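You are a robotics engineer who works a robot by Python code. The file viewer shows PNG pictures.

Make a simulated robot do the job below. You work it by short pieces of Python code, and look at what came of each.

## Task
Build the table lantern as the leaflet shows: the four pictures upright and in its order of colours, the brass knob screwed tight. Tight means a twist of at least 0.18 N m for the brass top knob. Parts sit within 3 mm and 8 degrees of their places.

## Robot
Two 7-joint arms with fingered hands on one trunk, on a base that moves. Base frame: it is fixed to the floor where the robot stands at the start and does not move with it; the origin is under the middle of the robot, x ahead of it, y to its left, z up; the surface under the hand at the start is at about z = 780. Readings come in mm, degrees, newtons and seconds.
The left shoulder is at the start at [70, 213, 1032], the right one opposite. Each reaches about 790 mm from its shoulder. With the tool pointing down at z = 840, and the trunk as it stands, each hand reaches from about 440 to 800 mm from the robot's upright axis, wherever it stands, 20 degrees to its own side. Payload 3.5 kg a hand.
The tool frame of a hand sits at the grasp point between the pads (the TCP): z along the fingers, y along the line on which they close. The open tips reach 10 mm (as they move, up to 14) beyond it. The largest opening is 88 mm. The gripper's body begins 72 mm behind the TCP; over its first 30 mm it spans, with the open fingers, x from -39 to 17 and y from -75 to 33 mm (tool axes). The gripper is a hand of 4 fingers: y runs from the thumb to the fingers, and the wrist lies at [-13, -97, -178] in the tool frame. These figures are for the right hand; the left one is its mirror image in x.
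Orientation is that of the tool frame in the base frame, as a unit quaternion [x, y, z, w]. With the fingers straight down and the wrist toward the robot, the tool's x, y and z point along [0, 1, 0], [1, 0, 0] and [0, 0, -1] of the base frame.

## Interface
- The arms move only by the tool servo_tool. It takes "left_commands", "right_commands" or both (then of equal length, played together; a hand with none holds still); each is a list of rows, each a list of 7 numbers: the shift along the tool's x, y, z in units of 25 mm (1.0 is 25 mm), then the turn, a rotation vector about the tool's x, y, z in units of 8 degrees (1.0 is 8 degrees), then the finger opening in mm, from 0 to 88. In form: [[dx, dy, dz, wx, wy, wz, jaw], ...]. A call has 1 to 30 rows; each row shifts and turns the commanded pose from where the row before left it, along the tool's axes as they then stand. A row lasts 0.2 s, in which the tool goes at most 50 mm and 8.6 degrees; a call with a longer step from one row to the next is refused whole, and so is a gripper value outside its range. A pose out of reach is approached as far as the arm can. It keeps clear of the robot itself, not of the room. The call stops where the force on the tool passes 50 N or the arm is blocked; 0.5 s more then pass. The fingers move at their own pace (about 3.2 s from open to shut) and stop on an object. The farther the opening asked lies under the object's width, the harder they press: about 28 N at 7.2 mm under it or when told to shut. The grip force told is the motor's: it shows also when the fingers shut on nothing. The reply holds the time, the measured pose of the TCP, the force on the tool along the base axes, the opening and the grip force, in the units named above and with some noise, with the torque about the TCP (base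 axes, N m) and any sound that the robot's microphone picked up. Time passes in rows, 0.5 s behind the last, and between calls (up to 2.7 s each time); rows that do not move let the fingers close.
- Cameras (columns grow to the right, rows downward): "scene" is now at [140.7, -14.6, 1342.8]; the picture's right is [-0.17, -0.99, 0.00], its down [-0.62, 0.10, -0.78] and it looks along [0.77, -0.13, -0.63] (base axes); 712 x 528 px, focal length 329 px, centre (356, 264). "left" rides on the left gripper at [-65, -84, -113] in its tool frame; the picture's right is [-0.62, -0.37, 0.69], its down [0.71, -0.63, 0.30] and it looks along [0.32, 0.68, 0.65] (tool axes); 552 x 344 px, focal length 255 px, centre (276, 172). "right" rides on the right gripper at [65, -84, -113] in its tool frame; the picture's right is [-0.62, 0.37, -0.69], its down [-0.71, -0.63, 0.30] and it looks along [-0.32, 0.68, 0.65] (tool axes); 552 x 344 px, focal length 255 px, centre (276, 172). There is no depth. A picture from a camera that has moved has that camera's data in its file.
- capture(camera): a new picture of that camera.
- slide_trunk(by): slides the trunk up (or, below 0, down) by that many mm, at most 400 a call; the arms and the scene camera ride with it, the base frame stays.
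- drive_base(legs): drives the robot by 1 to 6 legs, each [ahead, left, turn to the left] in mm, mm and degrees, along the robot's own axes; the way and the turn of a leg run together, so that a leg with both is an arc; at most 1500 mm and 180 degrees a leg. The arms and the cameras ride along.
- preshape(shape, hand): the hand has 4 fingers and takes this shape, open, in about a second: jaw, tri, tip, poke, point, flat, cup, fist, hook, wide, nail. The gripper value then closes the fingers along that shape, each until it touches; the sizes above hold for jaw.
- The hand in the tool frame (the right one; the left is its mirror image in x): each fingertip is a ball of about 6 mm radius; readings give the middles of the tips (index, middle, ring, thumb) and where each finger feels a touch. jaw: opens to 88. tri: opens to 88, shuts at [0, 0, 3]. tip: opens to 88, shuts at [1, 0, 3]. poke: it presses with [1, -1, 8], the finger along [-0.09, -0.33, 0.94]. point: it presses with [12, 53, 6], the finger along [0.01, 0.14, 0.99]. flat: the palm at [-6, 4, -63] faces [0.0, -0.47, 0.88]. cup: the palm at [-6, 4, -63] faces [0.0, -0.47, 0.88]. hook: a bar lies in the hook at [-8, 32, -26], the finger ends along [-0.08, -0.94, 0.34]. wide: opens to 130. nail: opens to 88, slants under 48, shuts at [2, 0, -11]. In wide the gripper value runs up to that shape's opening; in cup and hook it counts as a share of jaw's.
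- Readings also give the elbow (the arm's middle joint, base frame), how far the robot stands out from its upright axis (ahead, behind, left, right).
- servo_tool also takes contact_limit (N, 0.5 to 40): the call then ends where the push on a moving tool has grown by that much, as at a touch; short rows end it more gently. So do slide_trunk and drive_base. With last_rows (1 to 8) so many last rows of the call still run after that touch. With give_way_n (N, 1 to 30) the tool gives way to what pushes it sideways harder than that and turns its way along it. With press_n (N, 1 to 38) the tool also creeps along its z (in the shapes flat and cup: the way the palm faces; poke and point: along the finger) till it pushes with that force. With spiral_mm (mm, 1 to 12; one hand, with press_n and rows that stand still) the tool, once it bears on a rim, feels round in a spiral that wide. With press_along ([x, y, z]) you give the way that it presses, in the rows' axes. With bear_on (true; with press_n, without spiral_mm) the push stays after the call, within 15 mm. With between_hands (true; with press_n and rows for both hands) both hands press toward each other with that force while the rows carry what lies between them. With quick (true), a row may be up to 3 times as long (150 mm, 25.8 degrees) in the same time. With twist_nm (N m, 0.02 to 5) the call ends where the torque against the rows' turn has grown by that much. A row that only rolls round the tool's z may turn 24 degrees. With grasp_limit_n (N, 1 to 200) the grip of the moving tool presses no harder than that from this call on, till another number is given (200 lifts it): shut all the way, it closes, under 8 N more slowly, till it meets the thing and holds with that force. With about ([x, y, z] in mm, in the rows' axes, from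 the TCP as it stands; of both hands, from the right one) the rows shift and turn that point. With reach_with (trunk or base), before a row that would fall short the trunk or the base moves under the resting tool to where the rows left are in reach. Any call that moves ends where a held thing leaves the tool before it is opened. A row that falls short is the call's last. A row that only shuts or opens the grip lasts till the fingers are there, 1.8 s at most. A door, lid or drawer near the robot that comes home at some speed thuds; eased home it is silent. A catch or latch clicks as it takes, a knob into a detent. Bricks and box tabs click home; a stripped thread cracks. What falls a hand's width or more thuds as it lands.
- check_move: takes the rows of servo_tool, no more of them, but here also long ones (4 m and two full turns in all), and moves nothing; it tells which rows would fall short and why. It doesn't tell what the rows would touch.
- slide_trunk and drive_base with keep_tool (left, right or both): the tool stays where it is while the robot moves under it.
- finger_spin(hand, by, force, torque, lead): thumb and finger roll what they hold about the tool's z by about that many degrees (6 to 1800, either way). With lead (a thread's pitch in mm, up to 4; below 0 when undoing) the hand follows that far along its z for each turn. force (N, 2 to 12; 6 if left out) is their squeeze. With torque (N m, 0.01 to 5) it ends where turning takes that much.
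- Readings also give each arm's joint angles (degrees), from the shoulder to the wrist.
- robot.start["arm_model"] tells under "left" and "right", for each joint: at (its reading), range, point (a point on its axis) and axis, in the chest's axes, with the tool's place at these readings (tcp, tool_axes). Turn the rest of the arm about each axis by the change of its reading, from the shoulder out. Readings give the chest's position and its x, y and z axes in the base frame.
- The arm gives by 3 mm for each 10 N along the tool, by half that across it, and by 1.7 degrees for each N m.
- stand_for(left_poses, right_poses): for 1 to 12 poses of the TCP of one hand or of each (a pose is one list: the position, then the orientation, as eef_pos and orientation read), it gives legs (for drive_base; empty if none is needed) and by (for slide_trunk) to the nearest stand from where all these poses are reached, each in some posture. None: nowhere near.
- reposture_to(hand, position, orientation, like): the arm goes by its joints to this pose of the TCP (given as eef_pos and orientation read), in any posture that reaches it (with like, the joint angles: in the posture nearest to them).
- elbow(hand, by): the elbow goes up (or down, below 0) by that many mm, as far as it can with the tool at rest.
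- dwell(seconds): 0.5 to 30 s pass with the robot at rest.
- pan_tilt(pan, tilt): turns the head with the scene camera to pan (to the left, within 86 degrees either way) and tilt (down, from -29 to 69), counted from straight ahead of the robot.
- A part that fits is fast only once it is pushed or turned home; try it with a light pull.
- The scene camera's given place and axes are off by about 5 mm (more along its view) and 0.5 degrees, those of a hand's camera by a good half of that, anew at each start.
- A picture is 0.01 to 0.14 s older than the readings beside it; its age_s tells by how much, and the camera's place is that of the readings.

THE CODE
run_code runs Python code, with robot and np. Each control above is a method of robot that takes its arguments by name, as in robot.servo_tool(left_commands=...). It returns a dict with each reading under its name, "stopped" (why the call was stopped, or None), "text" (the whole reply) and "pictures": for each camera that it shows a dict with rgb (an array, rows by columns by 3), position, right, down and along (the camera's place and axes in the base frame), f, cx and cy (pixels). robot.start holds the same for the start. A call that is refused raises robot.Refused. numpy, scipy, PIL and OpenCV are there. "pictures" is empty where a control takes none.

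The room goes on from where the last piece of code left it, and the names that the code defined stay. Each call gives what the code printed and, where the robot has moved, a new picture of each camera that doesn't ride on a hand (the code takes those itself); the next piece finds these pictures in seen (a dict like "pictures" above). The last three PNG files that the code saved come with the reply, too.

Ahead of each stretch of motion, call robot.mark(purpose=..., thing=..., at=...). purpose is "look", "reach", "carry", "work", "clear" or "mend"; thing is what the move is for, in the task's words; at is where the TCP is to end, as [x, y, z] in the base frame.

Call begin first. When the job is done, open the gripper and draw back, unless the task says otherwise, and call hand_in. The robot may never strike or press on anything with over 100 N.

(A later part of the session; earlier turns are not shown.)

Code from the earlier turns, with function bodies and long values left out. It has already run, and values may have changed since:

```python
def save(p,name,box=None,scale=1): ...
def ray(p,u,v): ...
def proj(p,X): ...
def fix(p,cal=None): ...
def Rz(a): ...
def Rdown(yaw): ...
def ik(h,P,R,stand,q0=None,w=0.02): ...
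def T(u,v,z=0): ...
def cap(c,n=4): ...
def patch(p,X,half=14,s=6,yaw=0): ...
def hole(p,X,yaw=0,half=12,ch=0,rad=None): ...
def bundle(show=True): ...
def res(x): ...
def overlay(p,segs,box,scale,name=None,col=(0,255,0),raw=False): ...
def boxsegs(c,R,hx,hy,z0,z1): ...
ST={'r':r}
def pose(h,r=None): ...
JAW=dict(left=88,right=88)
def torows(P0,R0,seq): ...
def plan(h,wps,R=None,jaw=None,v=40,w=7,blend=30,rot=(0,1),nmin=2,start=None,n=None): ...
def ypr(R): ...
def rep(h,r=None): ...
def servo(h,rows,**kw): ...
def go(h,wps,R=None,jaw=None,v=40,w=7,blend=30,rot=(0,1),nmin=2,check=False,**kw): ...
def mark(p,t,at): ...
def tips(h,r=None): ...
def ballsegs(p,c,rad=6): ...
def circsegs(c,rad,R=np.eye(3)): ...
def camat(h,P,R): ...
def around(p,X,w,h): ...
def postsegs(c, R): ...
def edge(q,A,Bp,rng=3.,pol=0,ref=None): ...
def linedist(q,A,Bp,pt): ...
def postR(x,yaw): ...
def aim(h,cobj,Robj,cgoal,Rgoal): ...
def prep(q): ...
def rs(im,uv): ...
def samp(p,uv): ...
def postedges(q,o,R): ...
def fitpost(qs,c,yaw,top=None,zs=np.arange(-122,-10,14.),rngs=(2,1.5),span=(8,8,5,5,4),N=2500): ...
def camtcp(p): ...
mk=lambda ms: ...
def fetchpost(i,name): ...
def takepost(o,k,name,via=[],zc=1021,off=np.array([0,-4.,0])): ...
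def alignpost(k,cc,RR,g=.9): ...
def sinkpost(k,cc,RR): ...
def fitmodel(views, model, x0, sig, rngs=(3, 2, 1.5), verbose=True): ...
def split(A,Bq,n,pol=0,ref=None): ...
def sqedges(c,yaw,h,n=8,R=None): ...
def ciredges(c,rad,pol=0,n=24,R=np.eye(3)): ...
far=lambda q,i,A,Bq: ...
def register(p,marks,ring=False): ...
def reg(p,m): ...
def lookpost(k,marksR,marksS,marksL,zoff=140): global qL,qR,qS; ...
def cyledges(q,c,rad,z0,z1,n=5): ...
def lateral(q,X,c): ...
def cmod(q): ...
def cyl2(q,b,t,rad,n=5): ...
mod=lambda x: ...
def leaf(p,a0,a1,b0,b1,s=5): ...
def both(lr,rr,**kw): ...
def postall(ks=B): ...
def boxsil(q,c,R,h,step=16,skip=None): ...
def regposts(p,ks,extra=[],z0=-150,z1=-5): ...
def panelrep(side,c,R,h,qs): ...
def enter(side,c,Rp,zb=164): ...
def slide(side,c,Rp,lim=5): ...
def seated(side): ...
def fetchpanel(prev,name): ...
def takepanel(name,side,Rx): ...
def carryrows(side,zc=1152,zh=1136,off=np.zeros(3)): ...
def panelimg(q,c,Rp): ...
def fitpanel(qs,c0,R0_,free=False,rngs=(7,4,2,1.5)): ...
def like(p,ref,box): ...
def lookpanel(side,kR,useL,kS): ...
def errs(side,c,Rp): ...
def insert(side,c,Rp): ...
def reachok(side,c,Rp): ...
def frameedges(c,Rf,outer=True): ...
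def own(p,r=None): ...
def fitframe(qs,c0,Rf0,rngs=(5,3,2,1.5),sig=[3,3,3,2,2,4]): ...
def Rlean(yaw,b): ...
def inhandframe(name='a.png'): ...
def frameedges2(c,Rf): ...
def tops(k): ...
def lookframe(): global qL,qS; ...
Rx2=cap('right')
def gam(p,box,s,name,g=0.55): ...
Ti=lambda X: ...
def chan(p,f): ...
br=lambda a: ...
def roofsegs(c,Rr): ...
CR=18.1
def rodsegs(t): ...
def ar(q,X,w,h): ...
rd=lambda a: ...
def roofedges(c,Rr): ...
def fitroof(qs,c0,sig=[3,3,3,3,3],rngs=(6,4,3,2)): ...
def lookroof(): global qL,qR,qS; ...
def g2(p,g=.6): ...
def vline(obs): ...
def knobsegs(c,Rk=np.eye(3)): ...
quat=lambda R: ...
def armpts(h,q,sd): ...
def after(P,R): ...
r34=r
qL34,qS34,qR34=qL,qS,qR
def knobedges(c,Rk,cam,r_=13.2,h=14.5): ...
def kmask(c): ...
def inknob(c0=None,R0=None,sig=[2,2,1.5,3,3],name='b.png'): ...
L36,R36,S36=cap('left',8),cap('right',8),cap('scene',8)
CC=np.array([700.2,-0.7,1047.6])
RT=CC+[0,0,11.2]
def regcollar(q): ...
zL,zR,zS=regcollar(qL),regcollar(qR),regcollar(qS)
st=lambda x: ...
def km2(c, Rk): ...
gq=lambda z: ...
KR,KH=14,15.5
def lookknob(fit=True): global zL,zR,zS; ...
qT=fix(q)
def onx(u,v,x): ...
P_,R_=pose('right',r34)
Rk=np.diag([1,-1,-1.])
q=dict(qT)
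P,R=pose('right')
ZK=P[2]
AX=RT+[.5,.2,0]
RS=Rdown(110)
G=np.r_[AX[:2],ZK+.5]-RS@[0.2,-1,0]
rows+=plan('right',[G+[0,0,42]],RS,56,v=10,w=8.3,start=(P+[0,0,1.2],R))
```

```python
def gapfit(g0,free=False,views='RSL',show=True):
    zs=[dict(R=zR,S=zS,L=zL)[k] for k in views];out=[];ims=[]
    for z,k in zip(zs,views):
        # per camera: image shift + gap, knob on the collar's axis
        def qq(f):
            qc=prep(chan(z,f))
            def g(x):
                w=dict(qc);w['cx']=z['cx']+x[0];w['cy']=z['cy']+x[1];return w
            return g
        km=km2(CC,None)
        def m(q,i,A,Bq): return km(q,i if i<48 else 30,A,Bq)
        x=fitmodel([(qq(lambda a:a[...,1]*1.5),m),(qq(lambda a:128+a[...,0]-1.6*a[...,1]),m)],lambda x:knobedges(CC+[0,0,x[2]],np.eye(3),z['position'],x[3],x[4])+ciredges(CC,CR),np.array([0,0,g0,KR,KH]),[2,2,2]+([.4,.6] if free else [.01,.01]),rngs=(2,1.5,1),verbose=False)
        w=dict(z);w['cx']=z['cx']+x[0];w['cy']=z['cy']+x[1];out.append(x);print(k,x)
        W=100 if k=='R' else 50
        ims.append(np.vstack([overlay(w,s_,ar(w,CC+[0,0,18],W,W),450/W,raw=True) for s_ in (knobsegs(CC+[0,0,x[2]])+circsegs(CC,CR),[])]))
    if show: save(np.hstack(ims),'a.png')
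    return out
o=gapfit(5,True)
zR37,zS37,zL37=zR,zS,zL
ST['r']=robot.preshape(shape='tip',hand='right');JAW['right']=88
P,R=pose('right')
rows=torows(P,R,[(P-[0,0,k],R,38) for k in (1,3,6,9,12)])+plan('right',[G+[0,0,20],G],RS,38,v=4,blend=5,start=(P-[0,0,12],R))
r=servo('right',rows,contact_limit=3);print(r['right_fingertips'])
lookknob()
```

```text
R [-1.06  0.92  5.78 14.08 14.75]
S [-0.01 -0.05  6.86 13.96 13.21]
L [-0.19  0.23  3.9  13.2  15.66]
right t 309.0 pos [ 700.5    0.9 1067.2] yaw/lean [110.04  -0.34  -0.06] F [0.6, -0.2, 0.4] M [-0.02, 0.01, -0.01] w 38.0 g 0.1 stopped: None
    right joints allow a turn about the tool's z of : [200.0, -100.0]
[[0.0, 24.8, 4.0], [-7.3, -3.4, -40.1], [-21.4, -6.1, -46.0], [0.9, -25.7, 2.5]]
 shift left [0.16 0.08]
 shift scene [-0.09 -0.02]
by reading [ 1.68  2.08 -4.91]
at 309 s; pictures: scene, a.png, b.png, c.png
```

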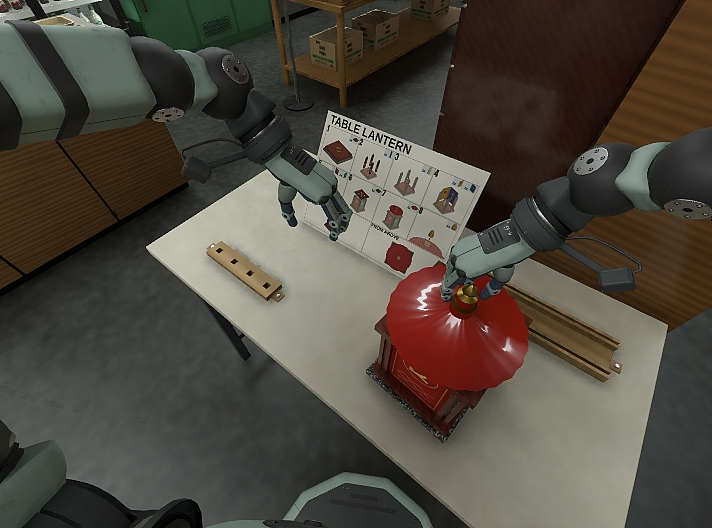

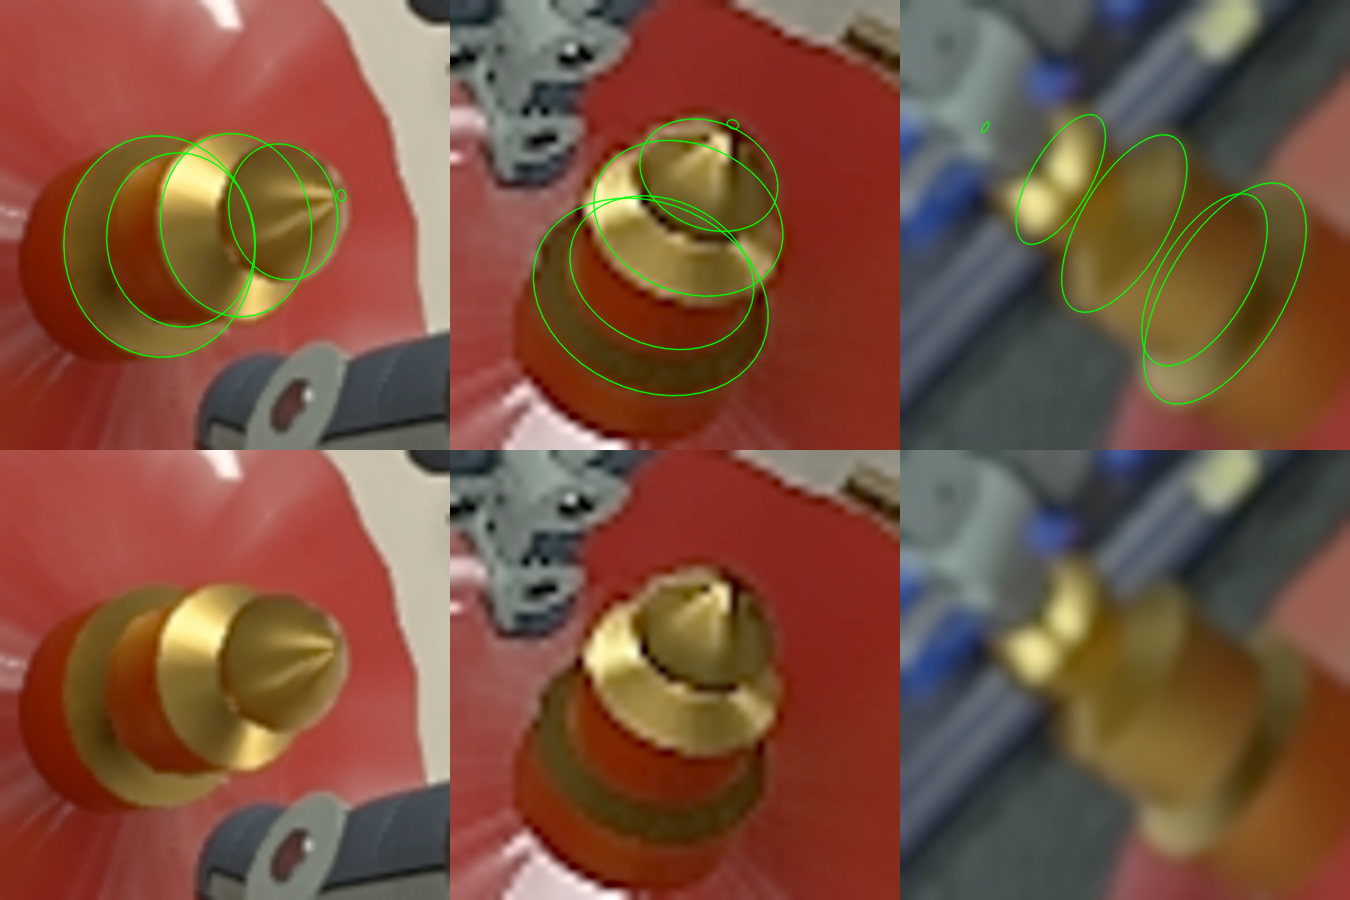

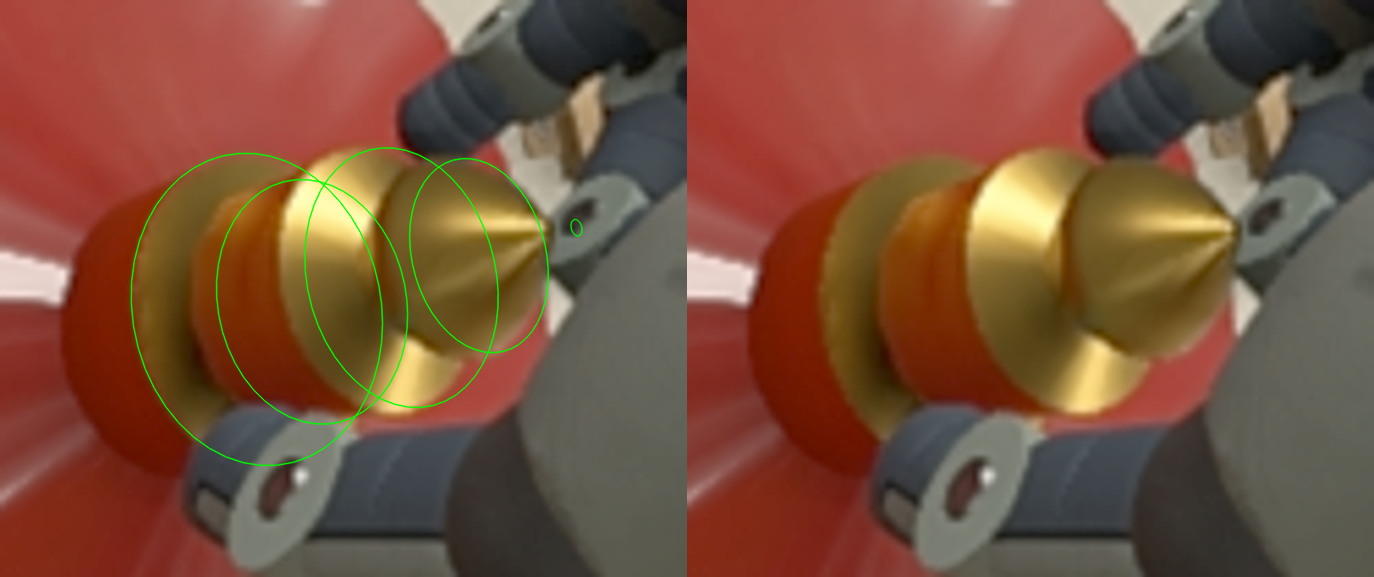

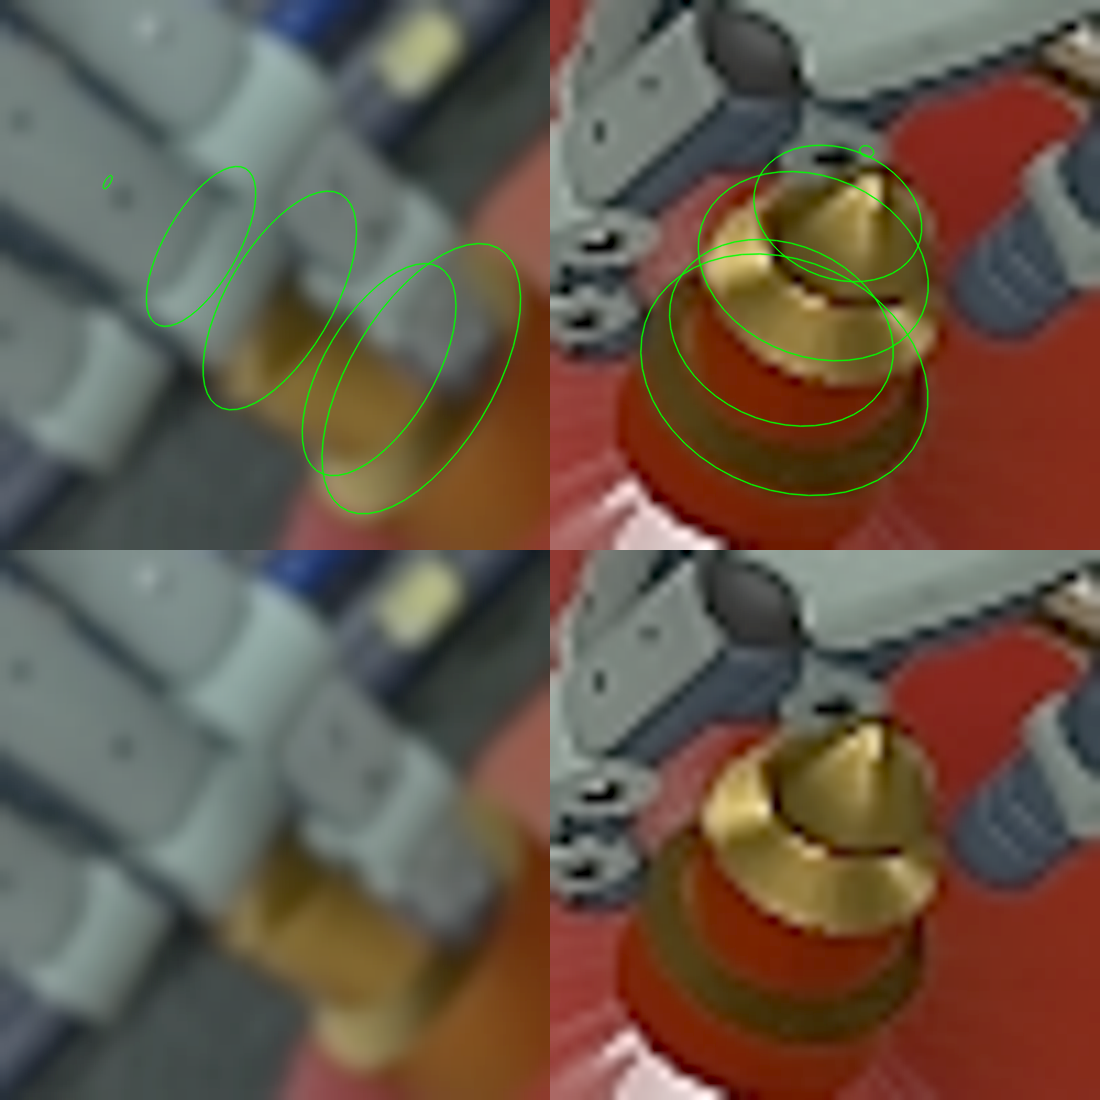

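```python
P,R=pose('right')
mark('work','brass knob',P-[0,0,6])
r=servo('right',[[0,-.5/25,.8/25,0,0,0,32],[0,-.5/25,.8/25,0,0,0,32]],grasp_limit_n=30)
r=robot.finger_spin(hand='right',by=720,force=6,torque=0.27,lead=1.5);ST['r']=r;print(r['text'])
lookknob();o=gapfit(3)
```

```text
right t 310.3 pos [ 701.3    0.  1065.8] yaw/lean [110.04  -0.34  -0.06] F [-0.4, 0.1, 1.3] M [-0.02, -0.02, -0.01] w 32.7 g 0.1 stopped: None
    right_touch : [None, [-3.0, 0.8, -21.8], None, None]
    right joints allow a turn about the tool's z of : [200.0, -100.0]
t: 352.1
left_eef_pos: [727.8, 231.9, 1106.4]
left_orientation: [1.0, -0.017, 0.002, -0.001]
left_wrist_force: [0.9, -0.2, -0.2]
left_mean force: [0.17, -0.03, 0.11]
left_moment: [-0.01, 0.0, 0.02]
left_width: 53.3
left_gripper_force: 0.1
left_shape: tri
left_fingertips: [[-6.6, 32.4, 3.3], [7.3, 33.2, 2.6], [21.1, -5.8, -47.3], [0.9, -34.3, 3.6]]
left_joint angles: [147.0, 27.4, 28.4, 95.8, -0.2, -61.1, -88.6]
left_elbow: [471.0, 408.8, 1376.0]
right_eef_pos: [701.4, -0.4, 1062.2]
right_orientation: [-0.174, 0.985, 0.0, -0.003]
right_wrist_force: [-0.8, -0.3, 0.2]
right_mean force: [0.39, 0.24, 0.46]
right_moment: [-0.02, -0.01, -0.01]
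right_width: 28.4
right_gripper_force: 0.1
right_shape: tip
right_fingertips: [[6.3, 20.1, 2.5], [-6.6, -2.1, -37.5], [-21.0, -5.4, -45.6], [-7.0, -20.8, 3.2]]
right_joint angles: [139.7, 41.7, 49.3, 113.6, 28.9, -46.1, -99.3]
right_elbow: [583.4, -311.0, 1330.4]
trunk travel left (down, up): [-727.0, 113.0]
robot x, y, heading: [289.8, 43.1, 9.1]
stands out: [539.0, 265.0, 411.0, 468.0]
chest position: [292.8, 41.5, 1164.5]
chest axes: [[0.9875, 0.1576, -0.0031], [-0.1576, 0.9875, 0.0001], [0.0031, 0.0004, 1.0]]
head pan, tilt: [8.0, 51.9]
fingers rolled: 719.0
strokes: 20
 shift left [-0.06 -0.06]
 shift scene [0.13 0.05]
by reading [ 2.58  0.78 -9.91]
R [-2.03  1.43  1.97 14.   15.5 ]
S [ 0.25  0.27  1.82 14.   15.5 ]
L [-0.44 -0.23  0.93 14.   15.5 ]
at 352 s; pictures: scene, b.png, c.png, a.png
```

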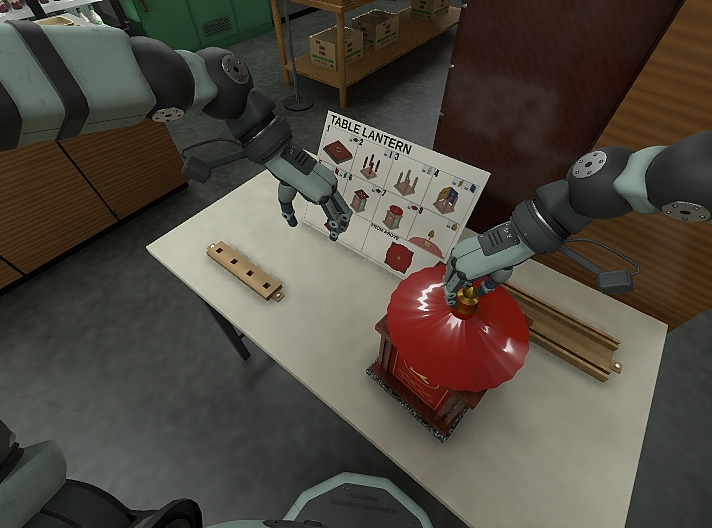

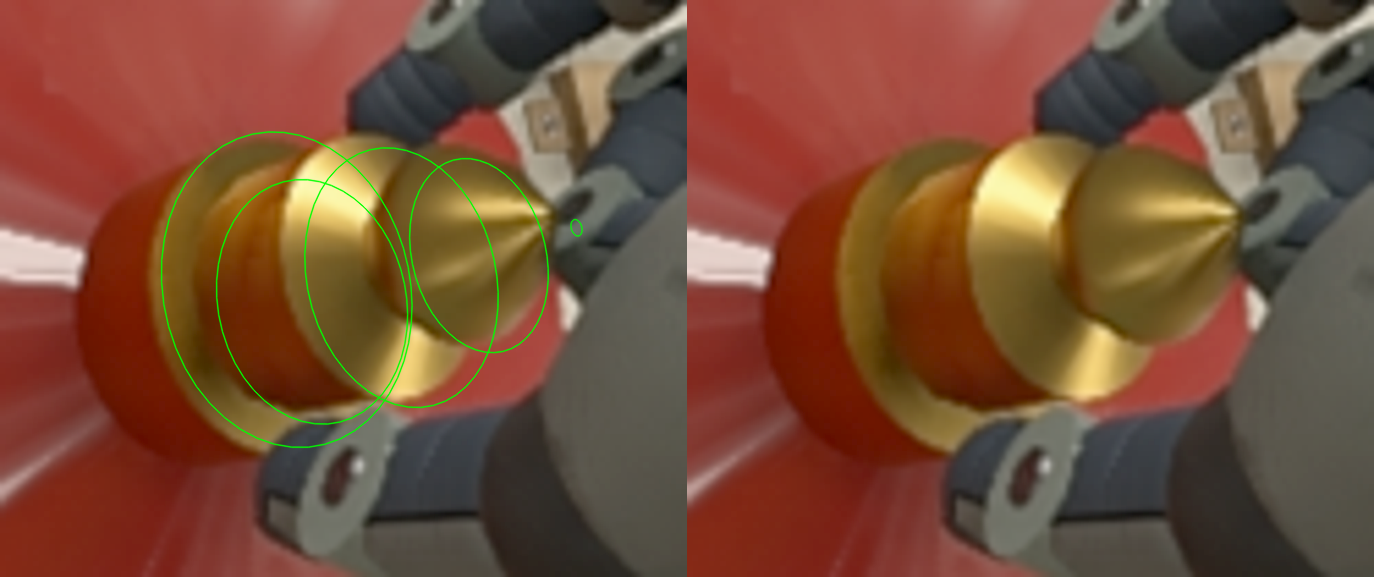

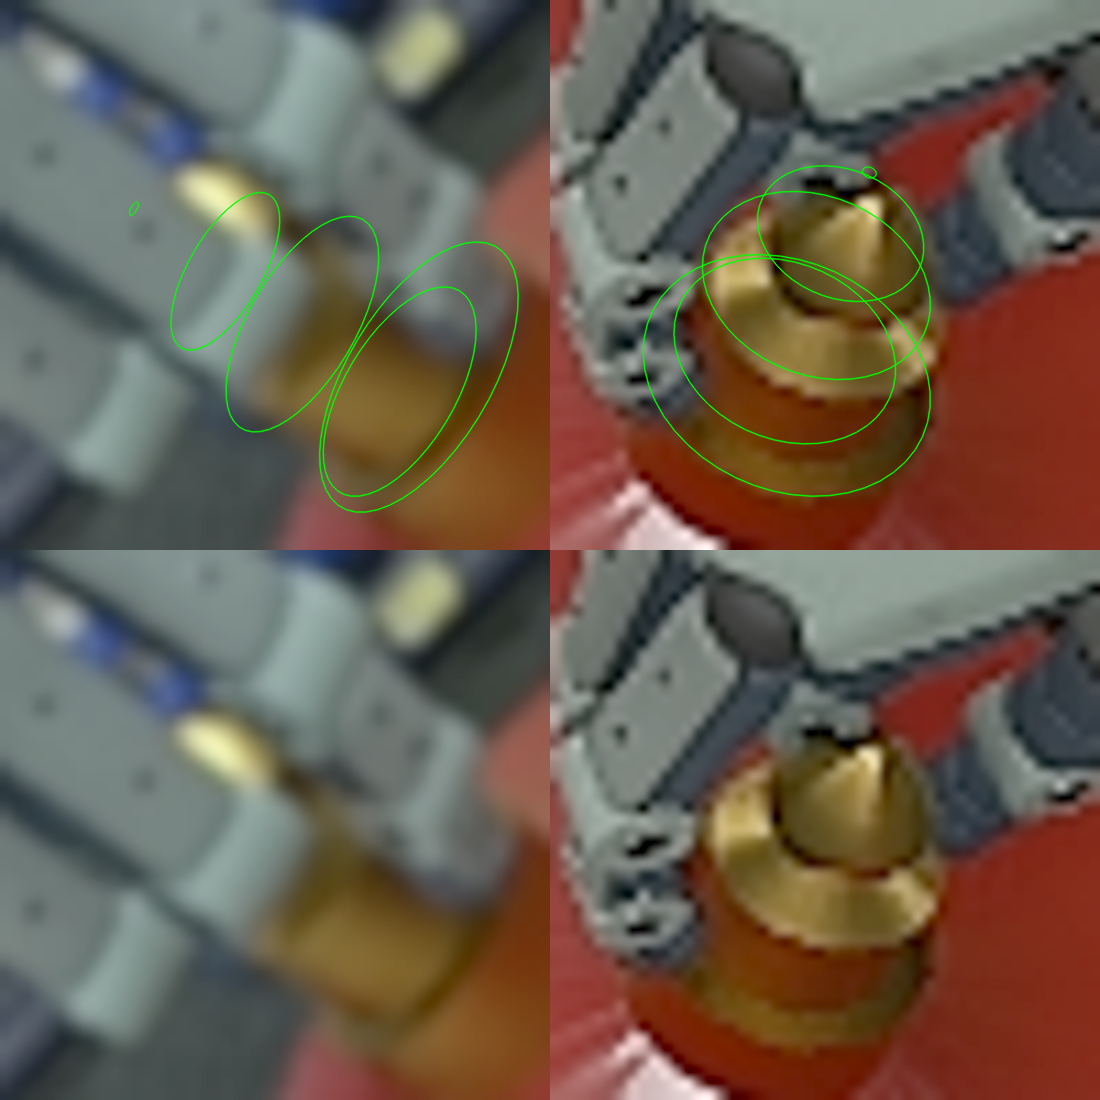

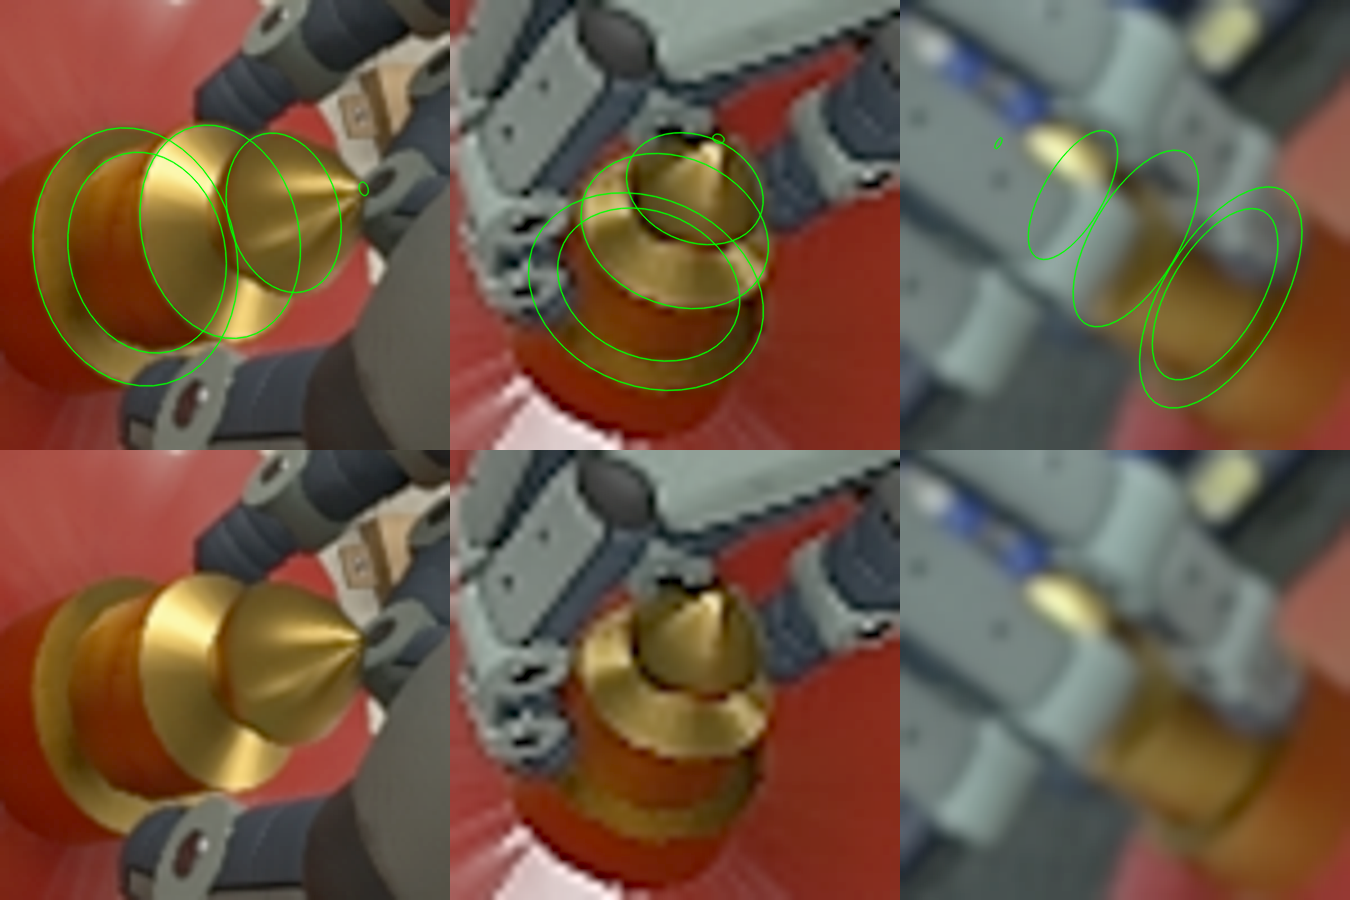

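```python
r=robot.finger_spin(hand='right',by=720,force=6,torque=0.27,lead=1.5);ST['r']=r;print('\n'.join(l for l in r['text'].split('\n') if not l.startswith('left')))
lookknob();o=gapfit(1)
```

```text
t: 398.2
right_eef_pos: [701.4, 0.9, 1059.8]
right_orientation: [-0.174, 0.985, 0.0, -0.003]
right_wrist_force: [0.8, 0.4, 0.0]
right_mean force: [0.33, -0.78, -0.05]
right_moment: [0.0, -0.02, 0.03]
right_width: 24.4
right_gripper_force: 0.0
right_shape: tip
right_fingertips: [[8.5, 21.6, 3.2], [-6.6, -2.1, -37.5], [-20.8, -6.4, -45.2], [-9.1, -19.2, 2.8]]
right_touch: [-, [-3.3, 2.2, -20.9], -, -]
right_joint angles: [139.3, 41.7, 49.1, 113.8, 28.7, -45.6, -99.4]
right_elbow: [588.0, -309.7, 1328.5]
trunk travel left (down, up): [-727.0, 113.0]
robot x, y, heading: [289.8, 43.1, 9.1]
stands out: [539.0, 265.0, 411.0, 468.0]
chest position: [292.8, 41.6, 1164.5]
chest axes: [[0.9875, 0.1576, -0.0031], [-0.1576, 0.9875, 0.0], [0.0031, 0.0005, 1.0]]
head pan, tilt: [8.0, 51.9]
fingers rolled: 723.0
strokes: 22
 shift left [ 0.44 -0.1 ]
 shift scene [0.03 0.39]
by reading [  2.58   2.08 -12.31]
R [-1.23 -2.08  0.69 14.   15.5 ]
S [ 0.28  1.03  0.44 14.   15.5 ]
L [-0.69  0.39  1.03 14.   15.5 ]
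at 398 s; pictures: scene, b.png, c.png, a.png
```

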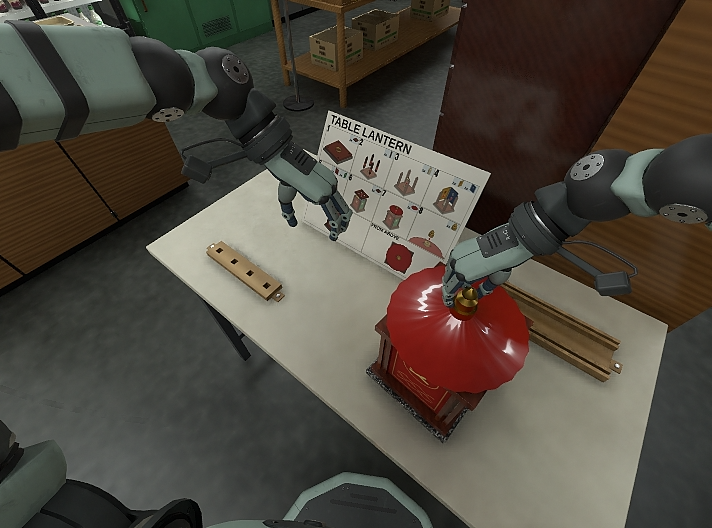

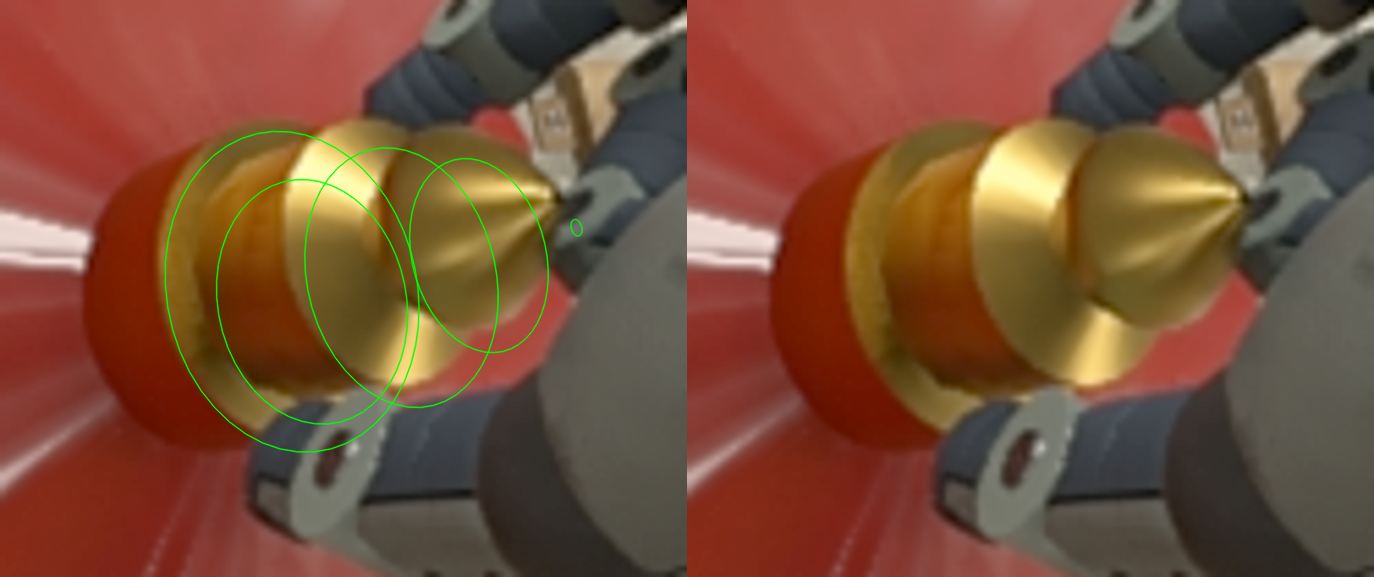

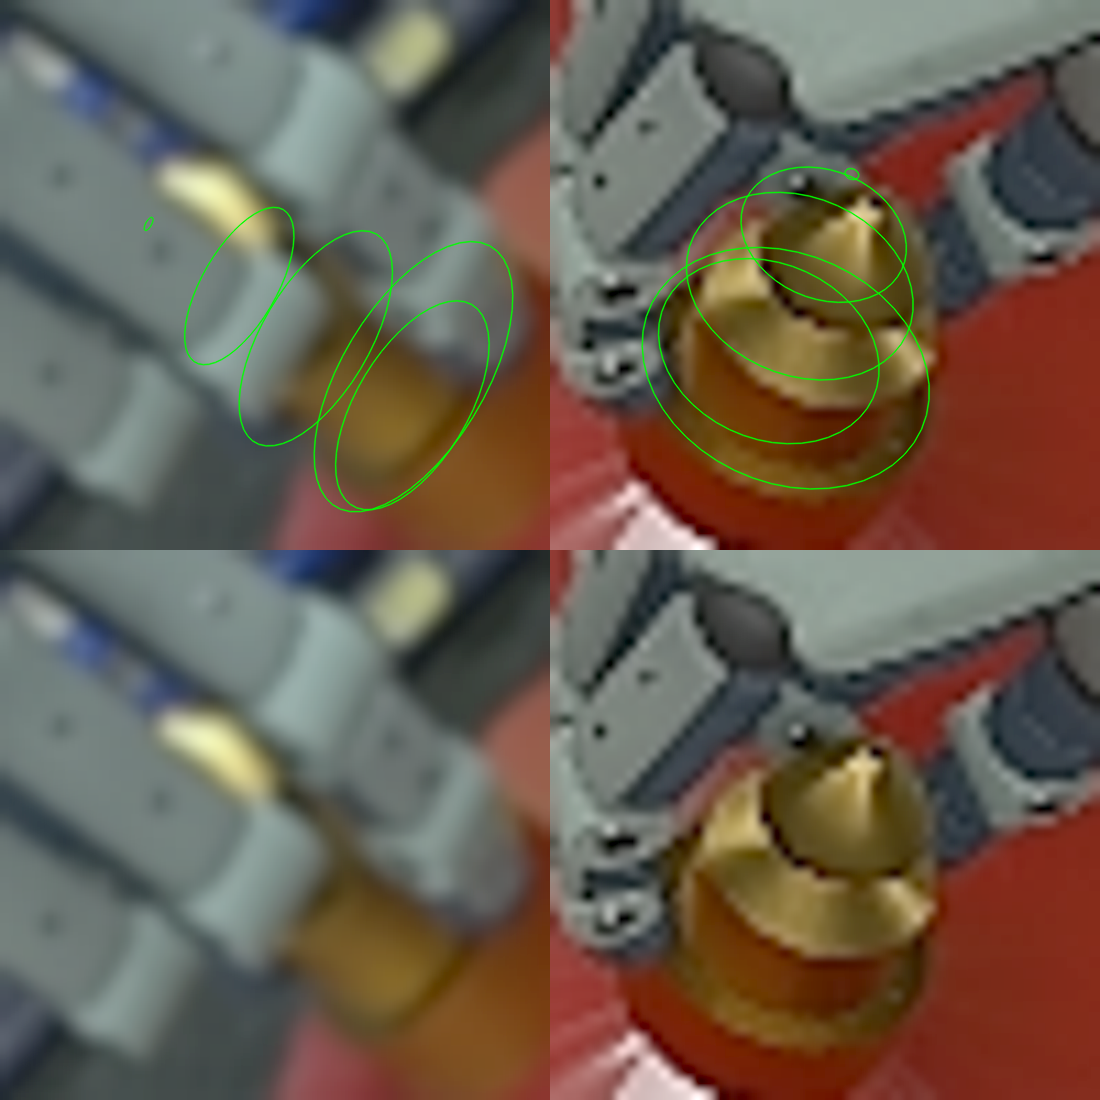

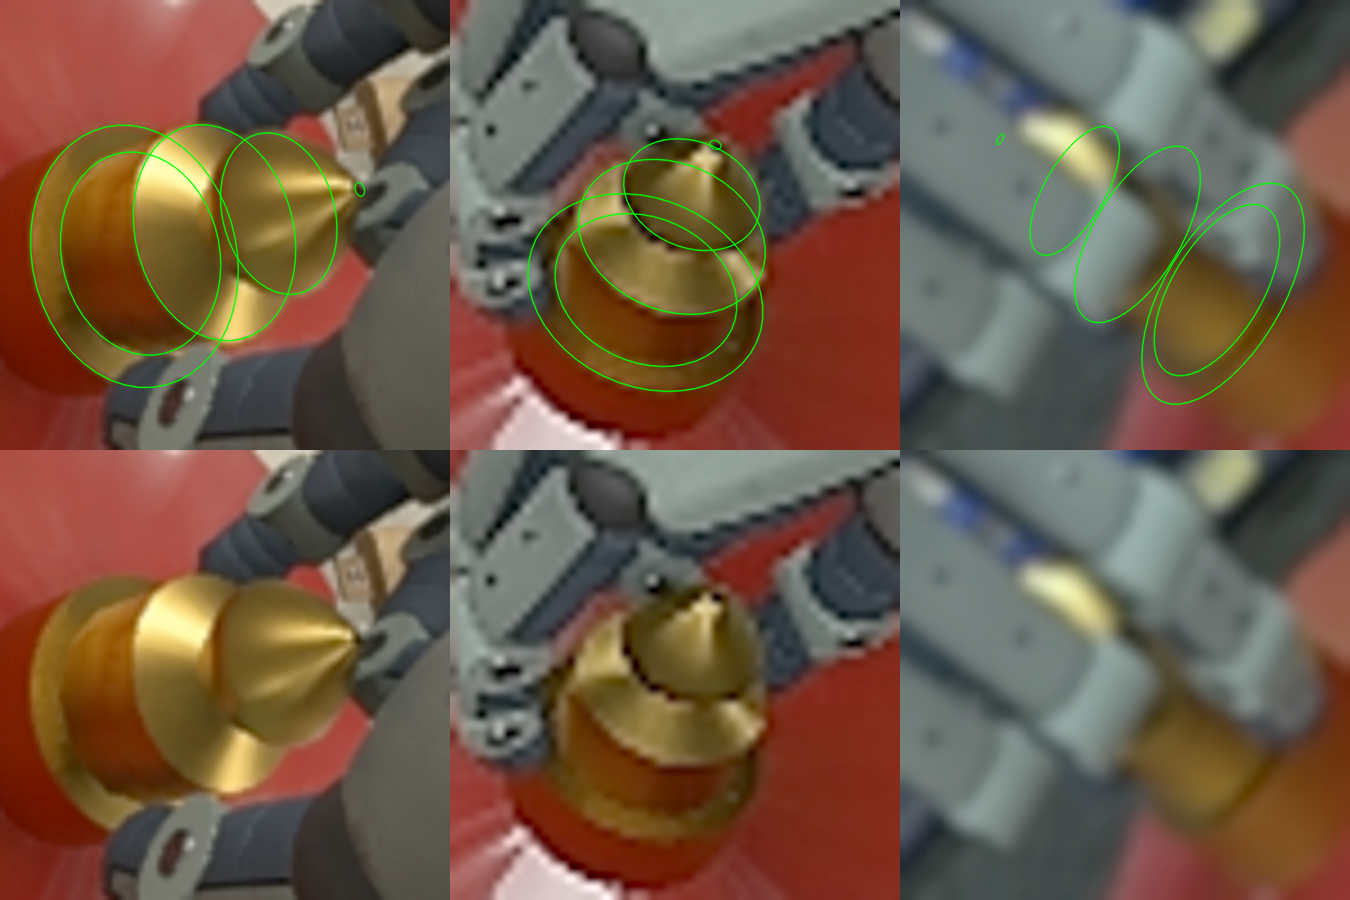

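```python
def knobintool(x,zs=(11,12,13)):
    P,R=pose('right');w=dict(zR);w['cx']+=x[0];w['cy']+=x[1]
    u,v=proj(w,CC+[0,0,x[2]]);o,d=ray(qT,u,v)
    return [o+d*(z-o[2])/d[2] for z in zs]
print(knobintool(o[0]))
P,R=pose('right');print('by reading',R.T@(CC-P))
sg=sum([ballsegs(zS,t,6) for t in tips('right')[[0,3]]],[])
a=overlay(zS,sg+circsegs(CC,CR),ar(zS,CC+[0,0,18],60,60),11,raw=True)
sg=sum([ballsegs(zL,t,6) for t in tips('right')[[0,3]]],[])
b_=overlay(zL,sg+circsegs(CC,CR),ar(zL,CC+[0,0,18],60,60),11,raw=True)
save(np.hstack([a,b_]),'a.png')
save(np.hstack([overlay(z,[],(350,250,550,450),3.5,raw=True) for z in (zS37,zS)]),'b.png')
```

```text
[array([ 2.64, -0.59, 11.  ]), array([ 2.14,  0.08, 12.  ]), array([ 1.64,  0.75, 13.  ])]
by reading [ 1.6  -1.1  12.21]
at 398 s; pictures: a.png, b.png
```

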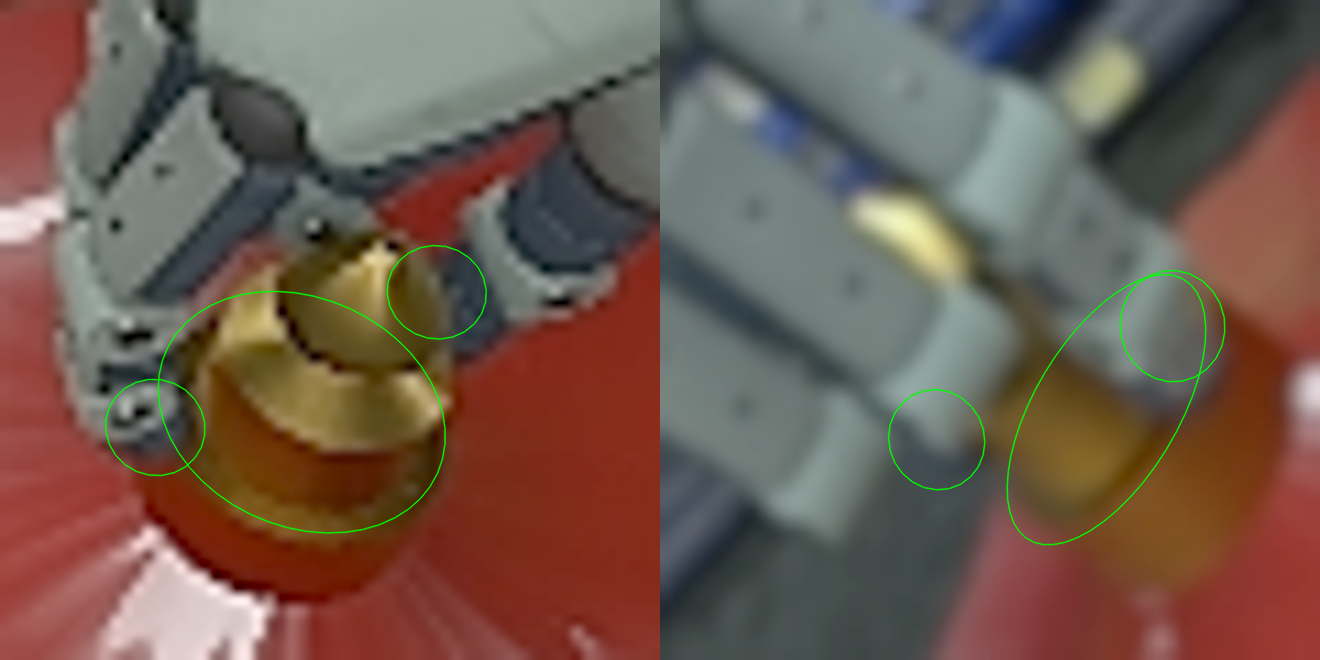

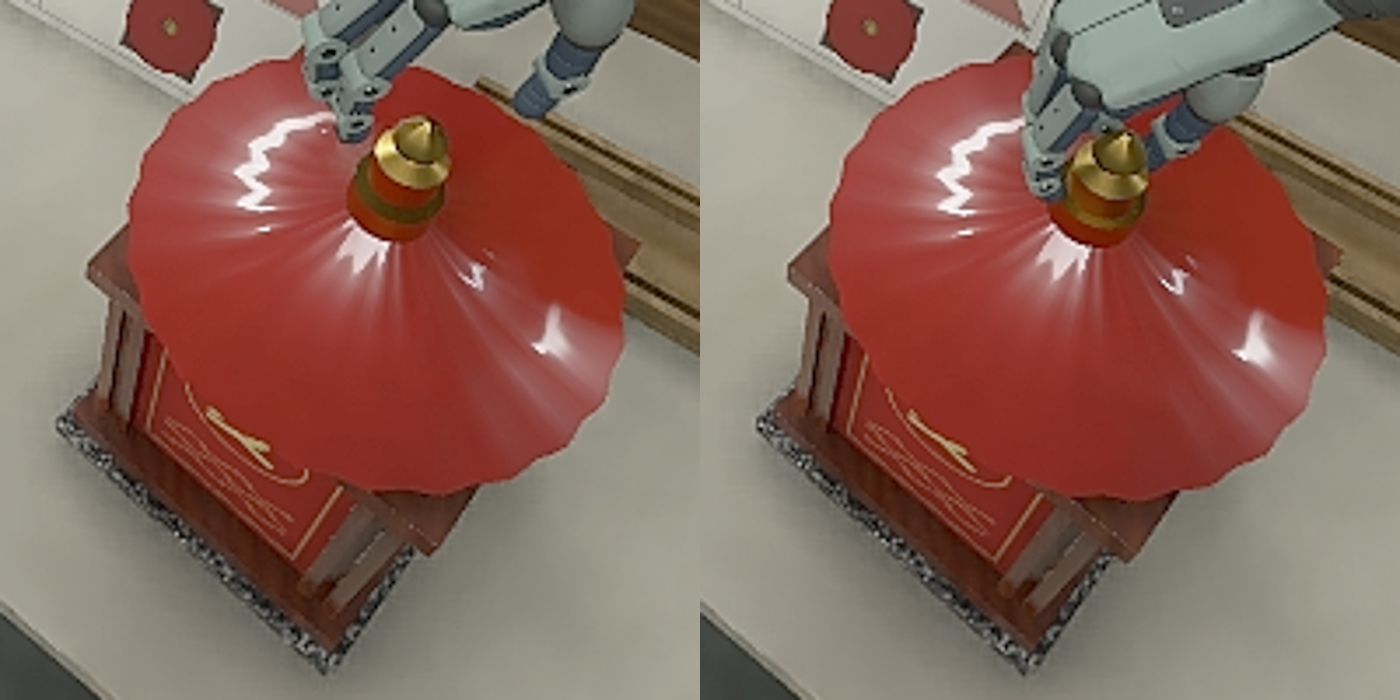

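```python
rows=[[.5/25,0,-1/25,0,0,0,34],[.5/25,0,-1/25,0,0,0,34],[.4/25,0,0,0,0,0,34],[0,0,0,0,0,0,14],[0,0,0,0,0,0,14]]
r=servo('right',rows,grasp_limit_n=20);print(r['right_fingertips'])
lookknob()
```

```text
right t 400.5 pos [ 699.9   -0.5 1060.9] yaw/lean [110.15  -0.34  -0.06] F [0.5, -0.2, -0.4] M [0.05, 0.0, 0.05] w 21.6 g 9.0 stopped: None
    left_mean force : [0.13, -0.09, -0.1]
    right_mean force : [0.09, -0.31, 0.42]
    right_touch : [[0.3, 12.6, 2.6], None, None, [1.0, -13.5, 3.0]]
    right joints allow a turn about the tool's z of : [200.0, -100.0]
[[1.4, 17.1, 4.1], [-7.0, -2.9, -45.6], [-20.4, -5.8, -51.6], [-0.1, -17.6, 3.9]]
 shift left [ 0.56 -0.05]
 shift scene [-0.07  0.34]
by reading [  1.08   0.68 -11.21]
at 400 s; pictures: scene, b.png, c.png
```

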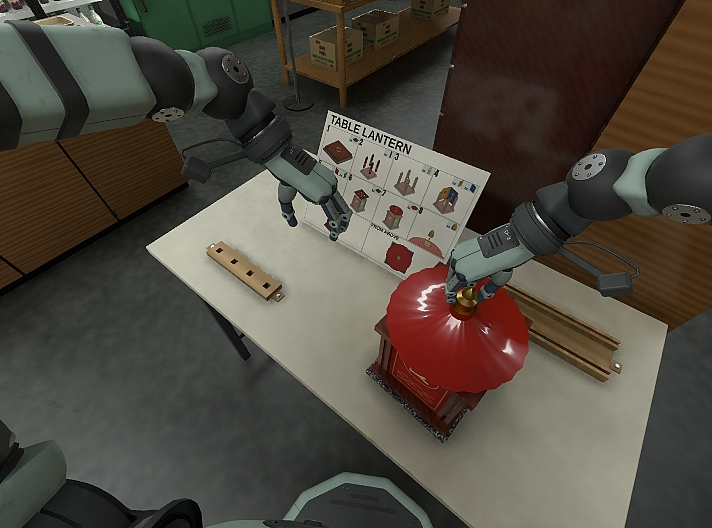

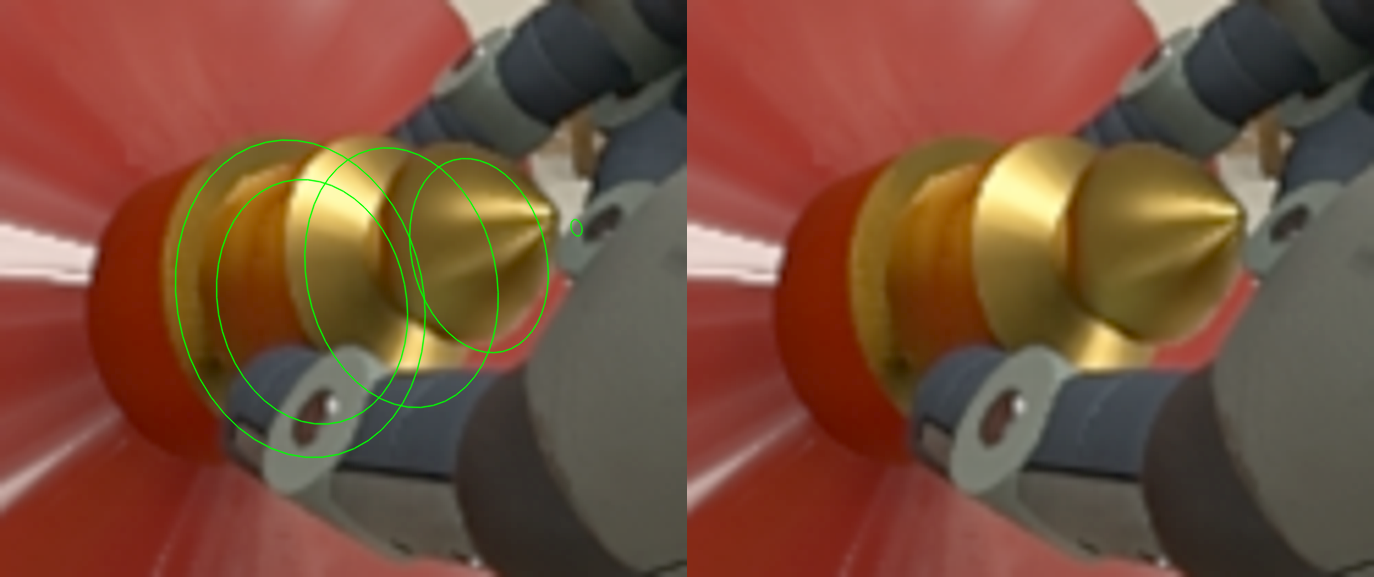

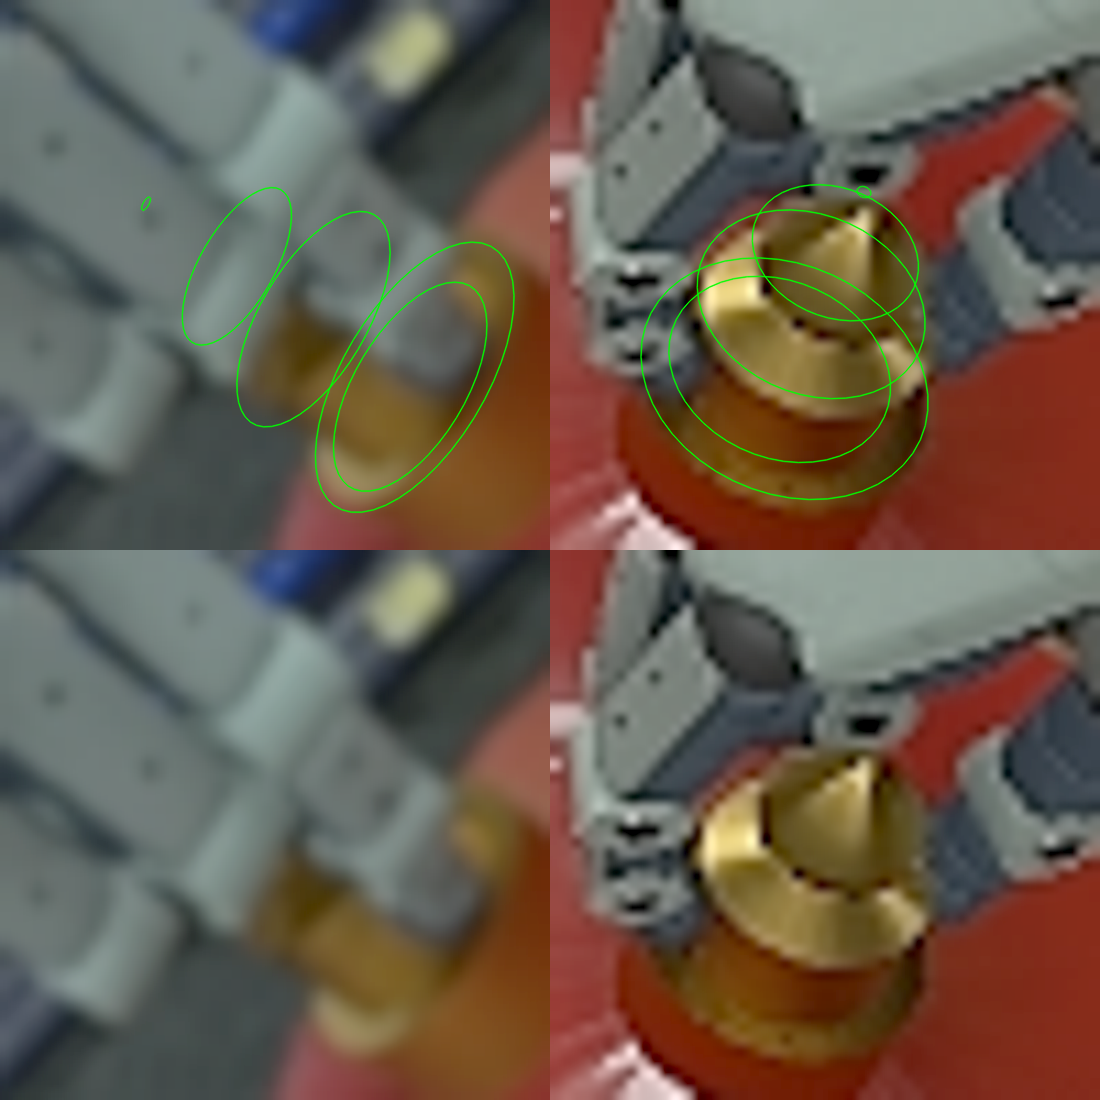

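```python
rows=[[0,0,0,0,0,0,0]]+[[0,0,0,0,0,3.5/8,0]]*29
r=servo('right',rows,grasp_limit_n=20,twist_nm=0.26,about=[0.6,-0.4,0]);print(r['right_fingertips'])
lookknob()
```

```text
right t 405.5 pos [ 700.8   -0.4 1062.2] yaw/lean [61.04 -0.47  0.  ] F [0.2, -0.3, 0.5] M [0.01, -0.02, 0.01] w 10.3 g 1.6 stopped: stopped in row 16 (right hand): the held thing left the tool; the commanded pose is now the measured one
    right_touch : [[5.5, 7.4, 2.9], None, None, [4.7, -6.0, 3.4]]
    right joints allow a turn about the tool's z of : [150.0, -150.0]
    stopped in row 16 (right hand) : the held thing left the tool; the commanded pose is now the measured one
[[1.6, 10.6, 2.3], [-7.6, -4.5, -41.7], [-20.7, -6.0, -48.7], [0.3, -8.7, 1.3]]
 shift left [ 1.97 -1.08]
 shift scene [-0.47  0.31]
by reading [ 1.82 -0.48 -9.91]
at 406 s; pictures: scene, b.png, c.png
```

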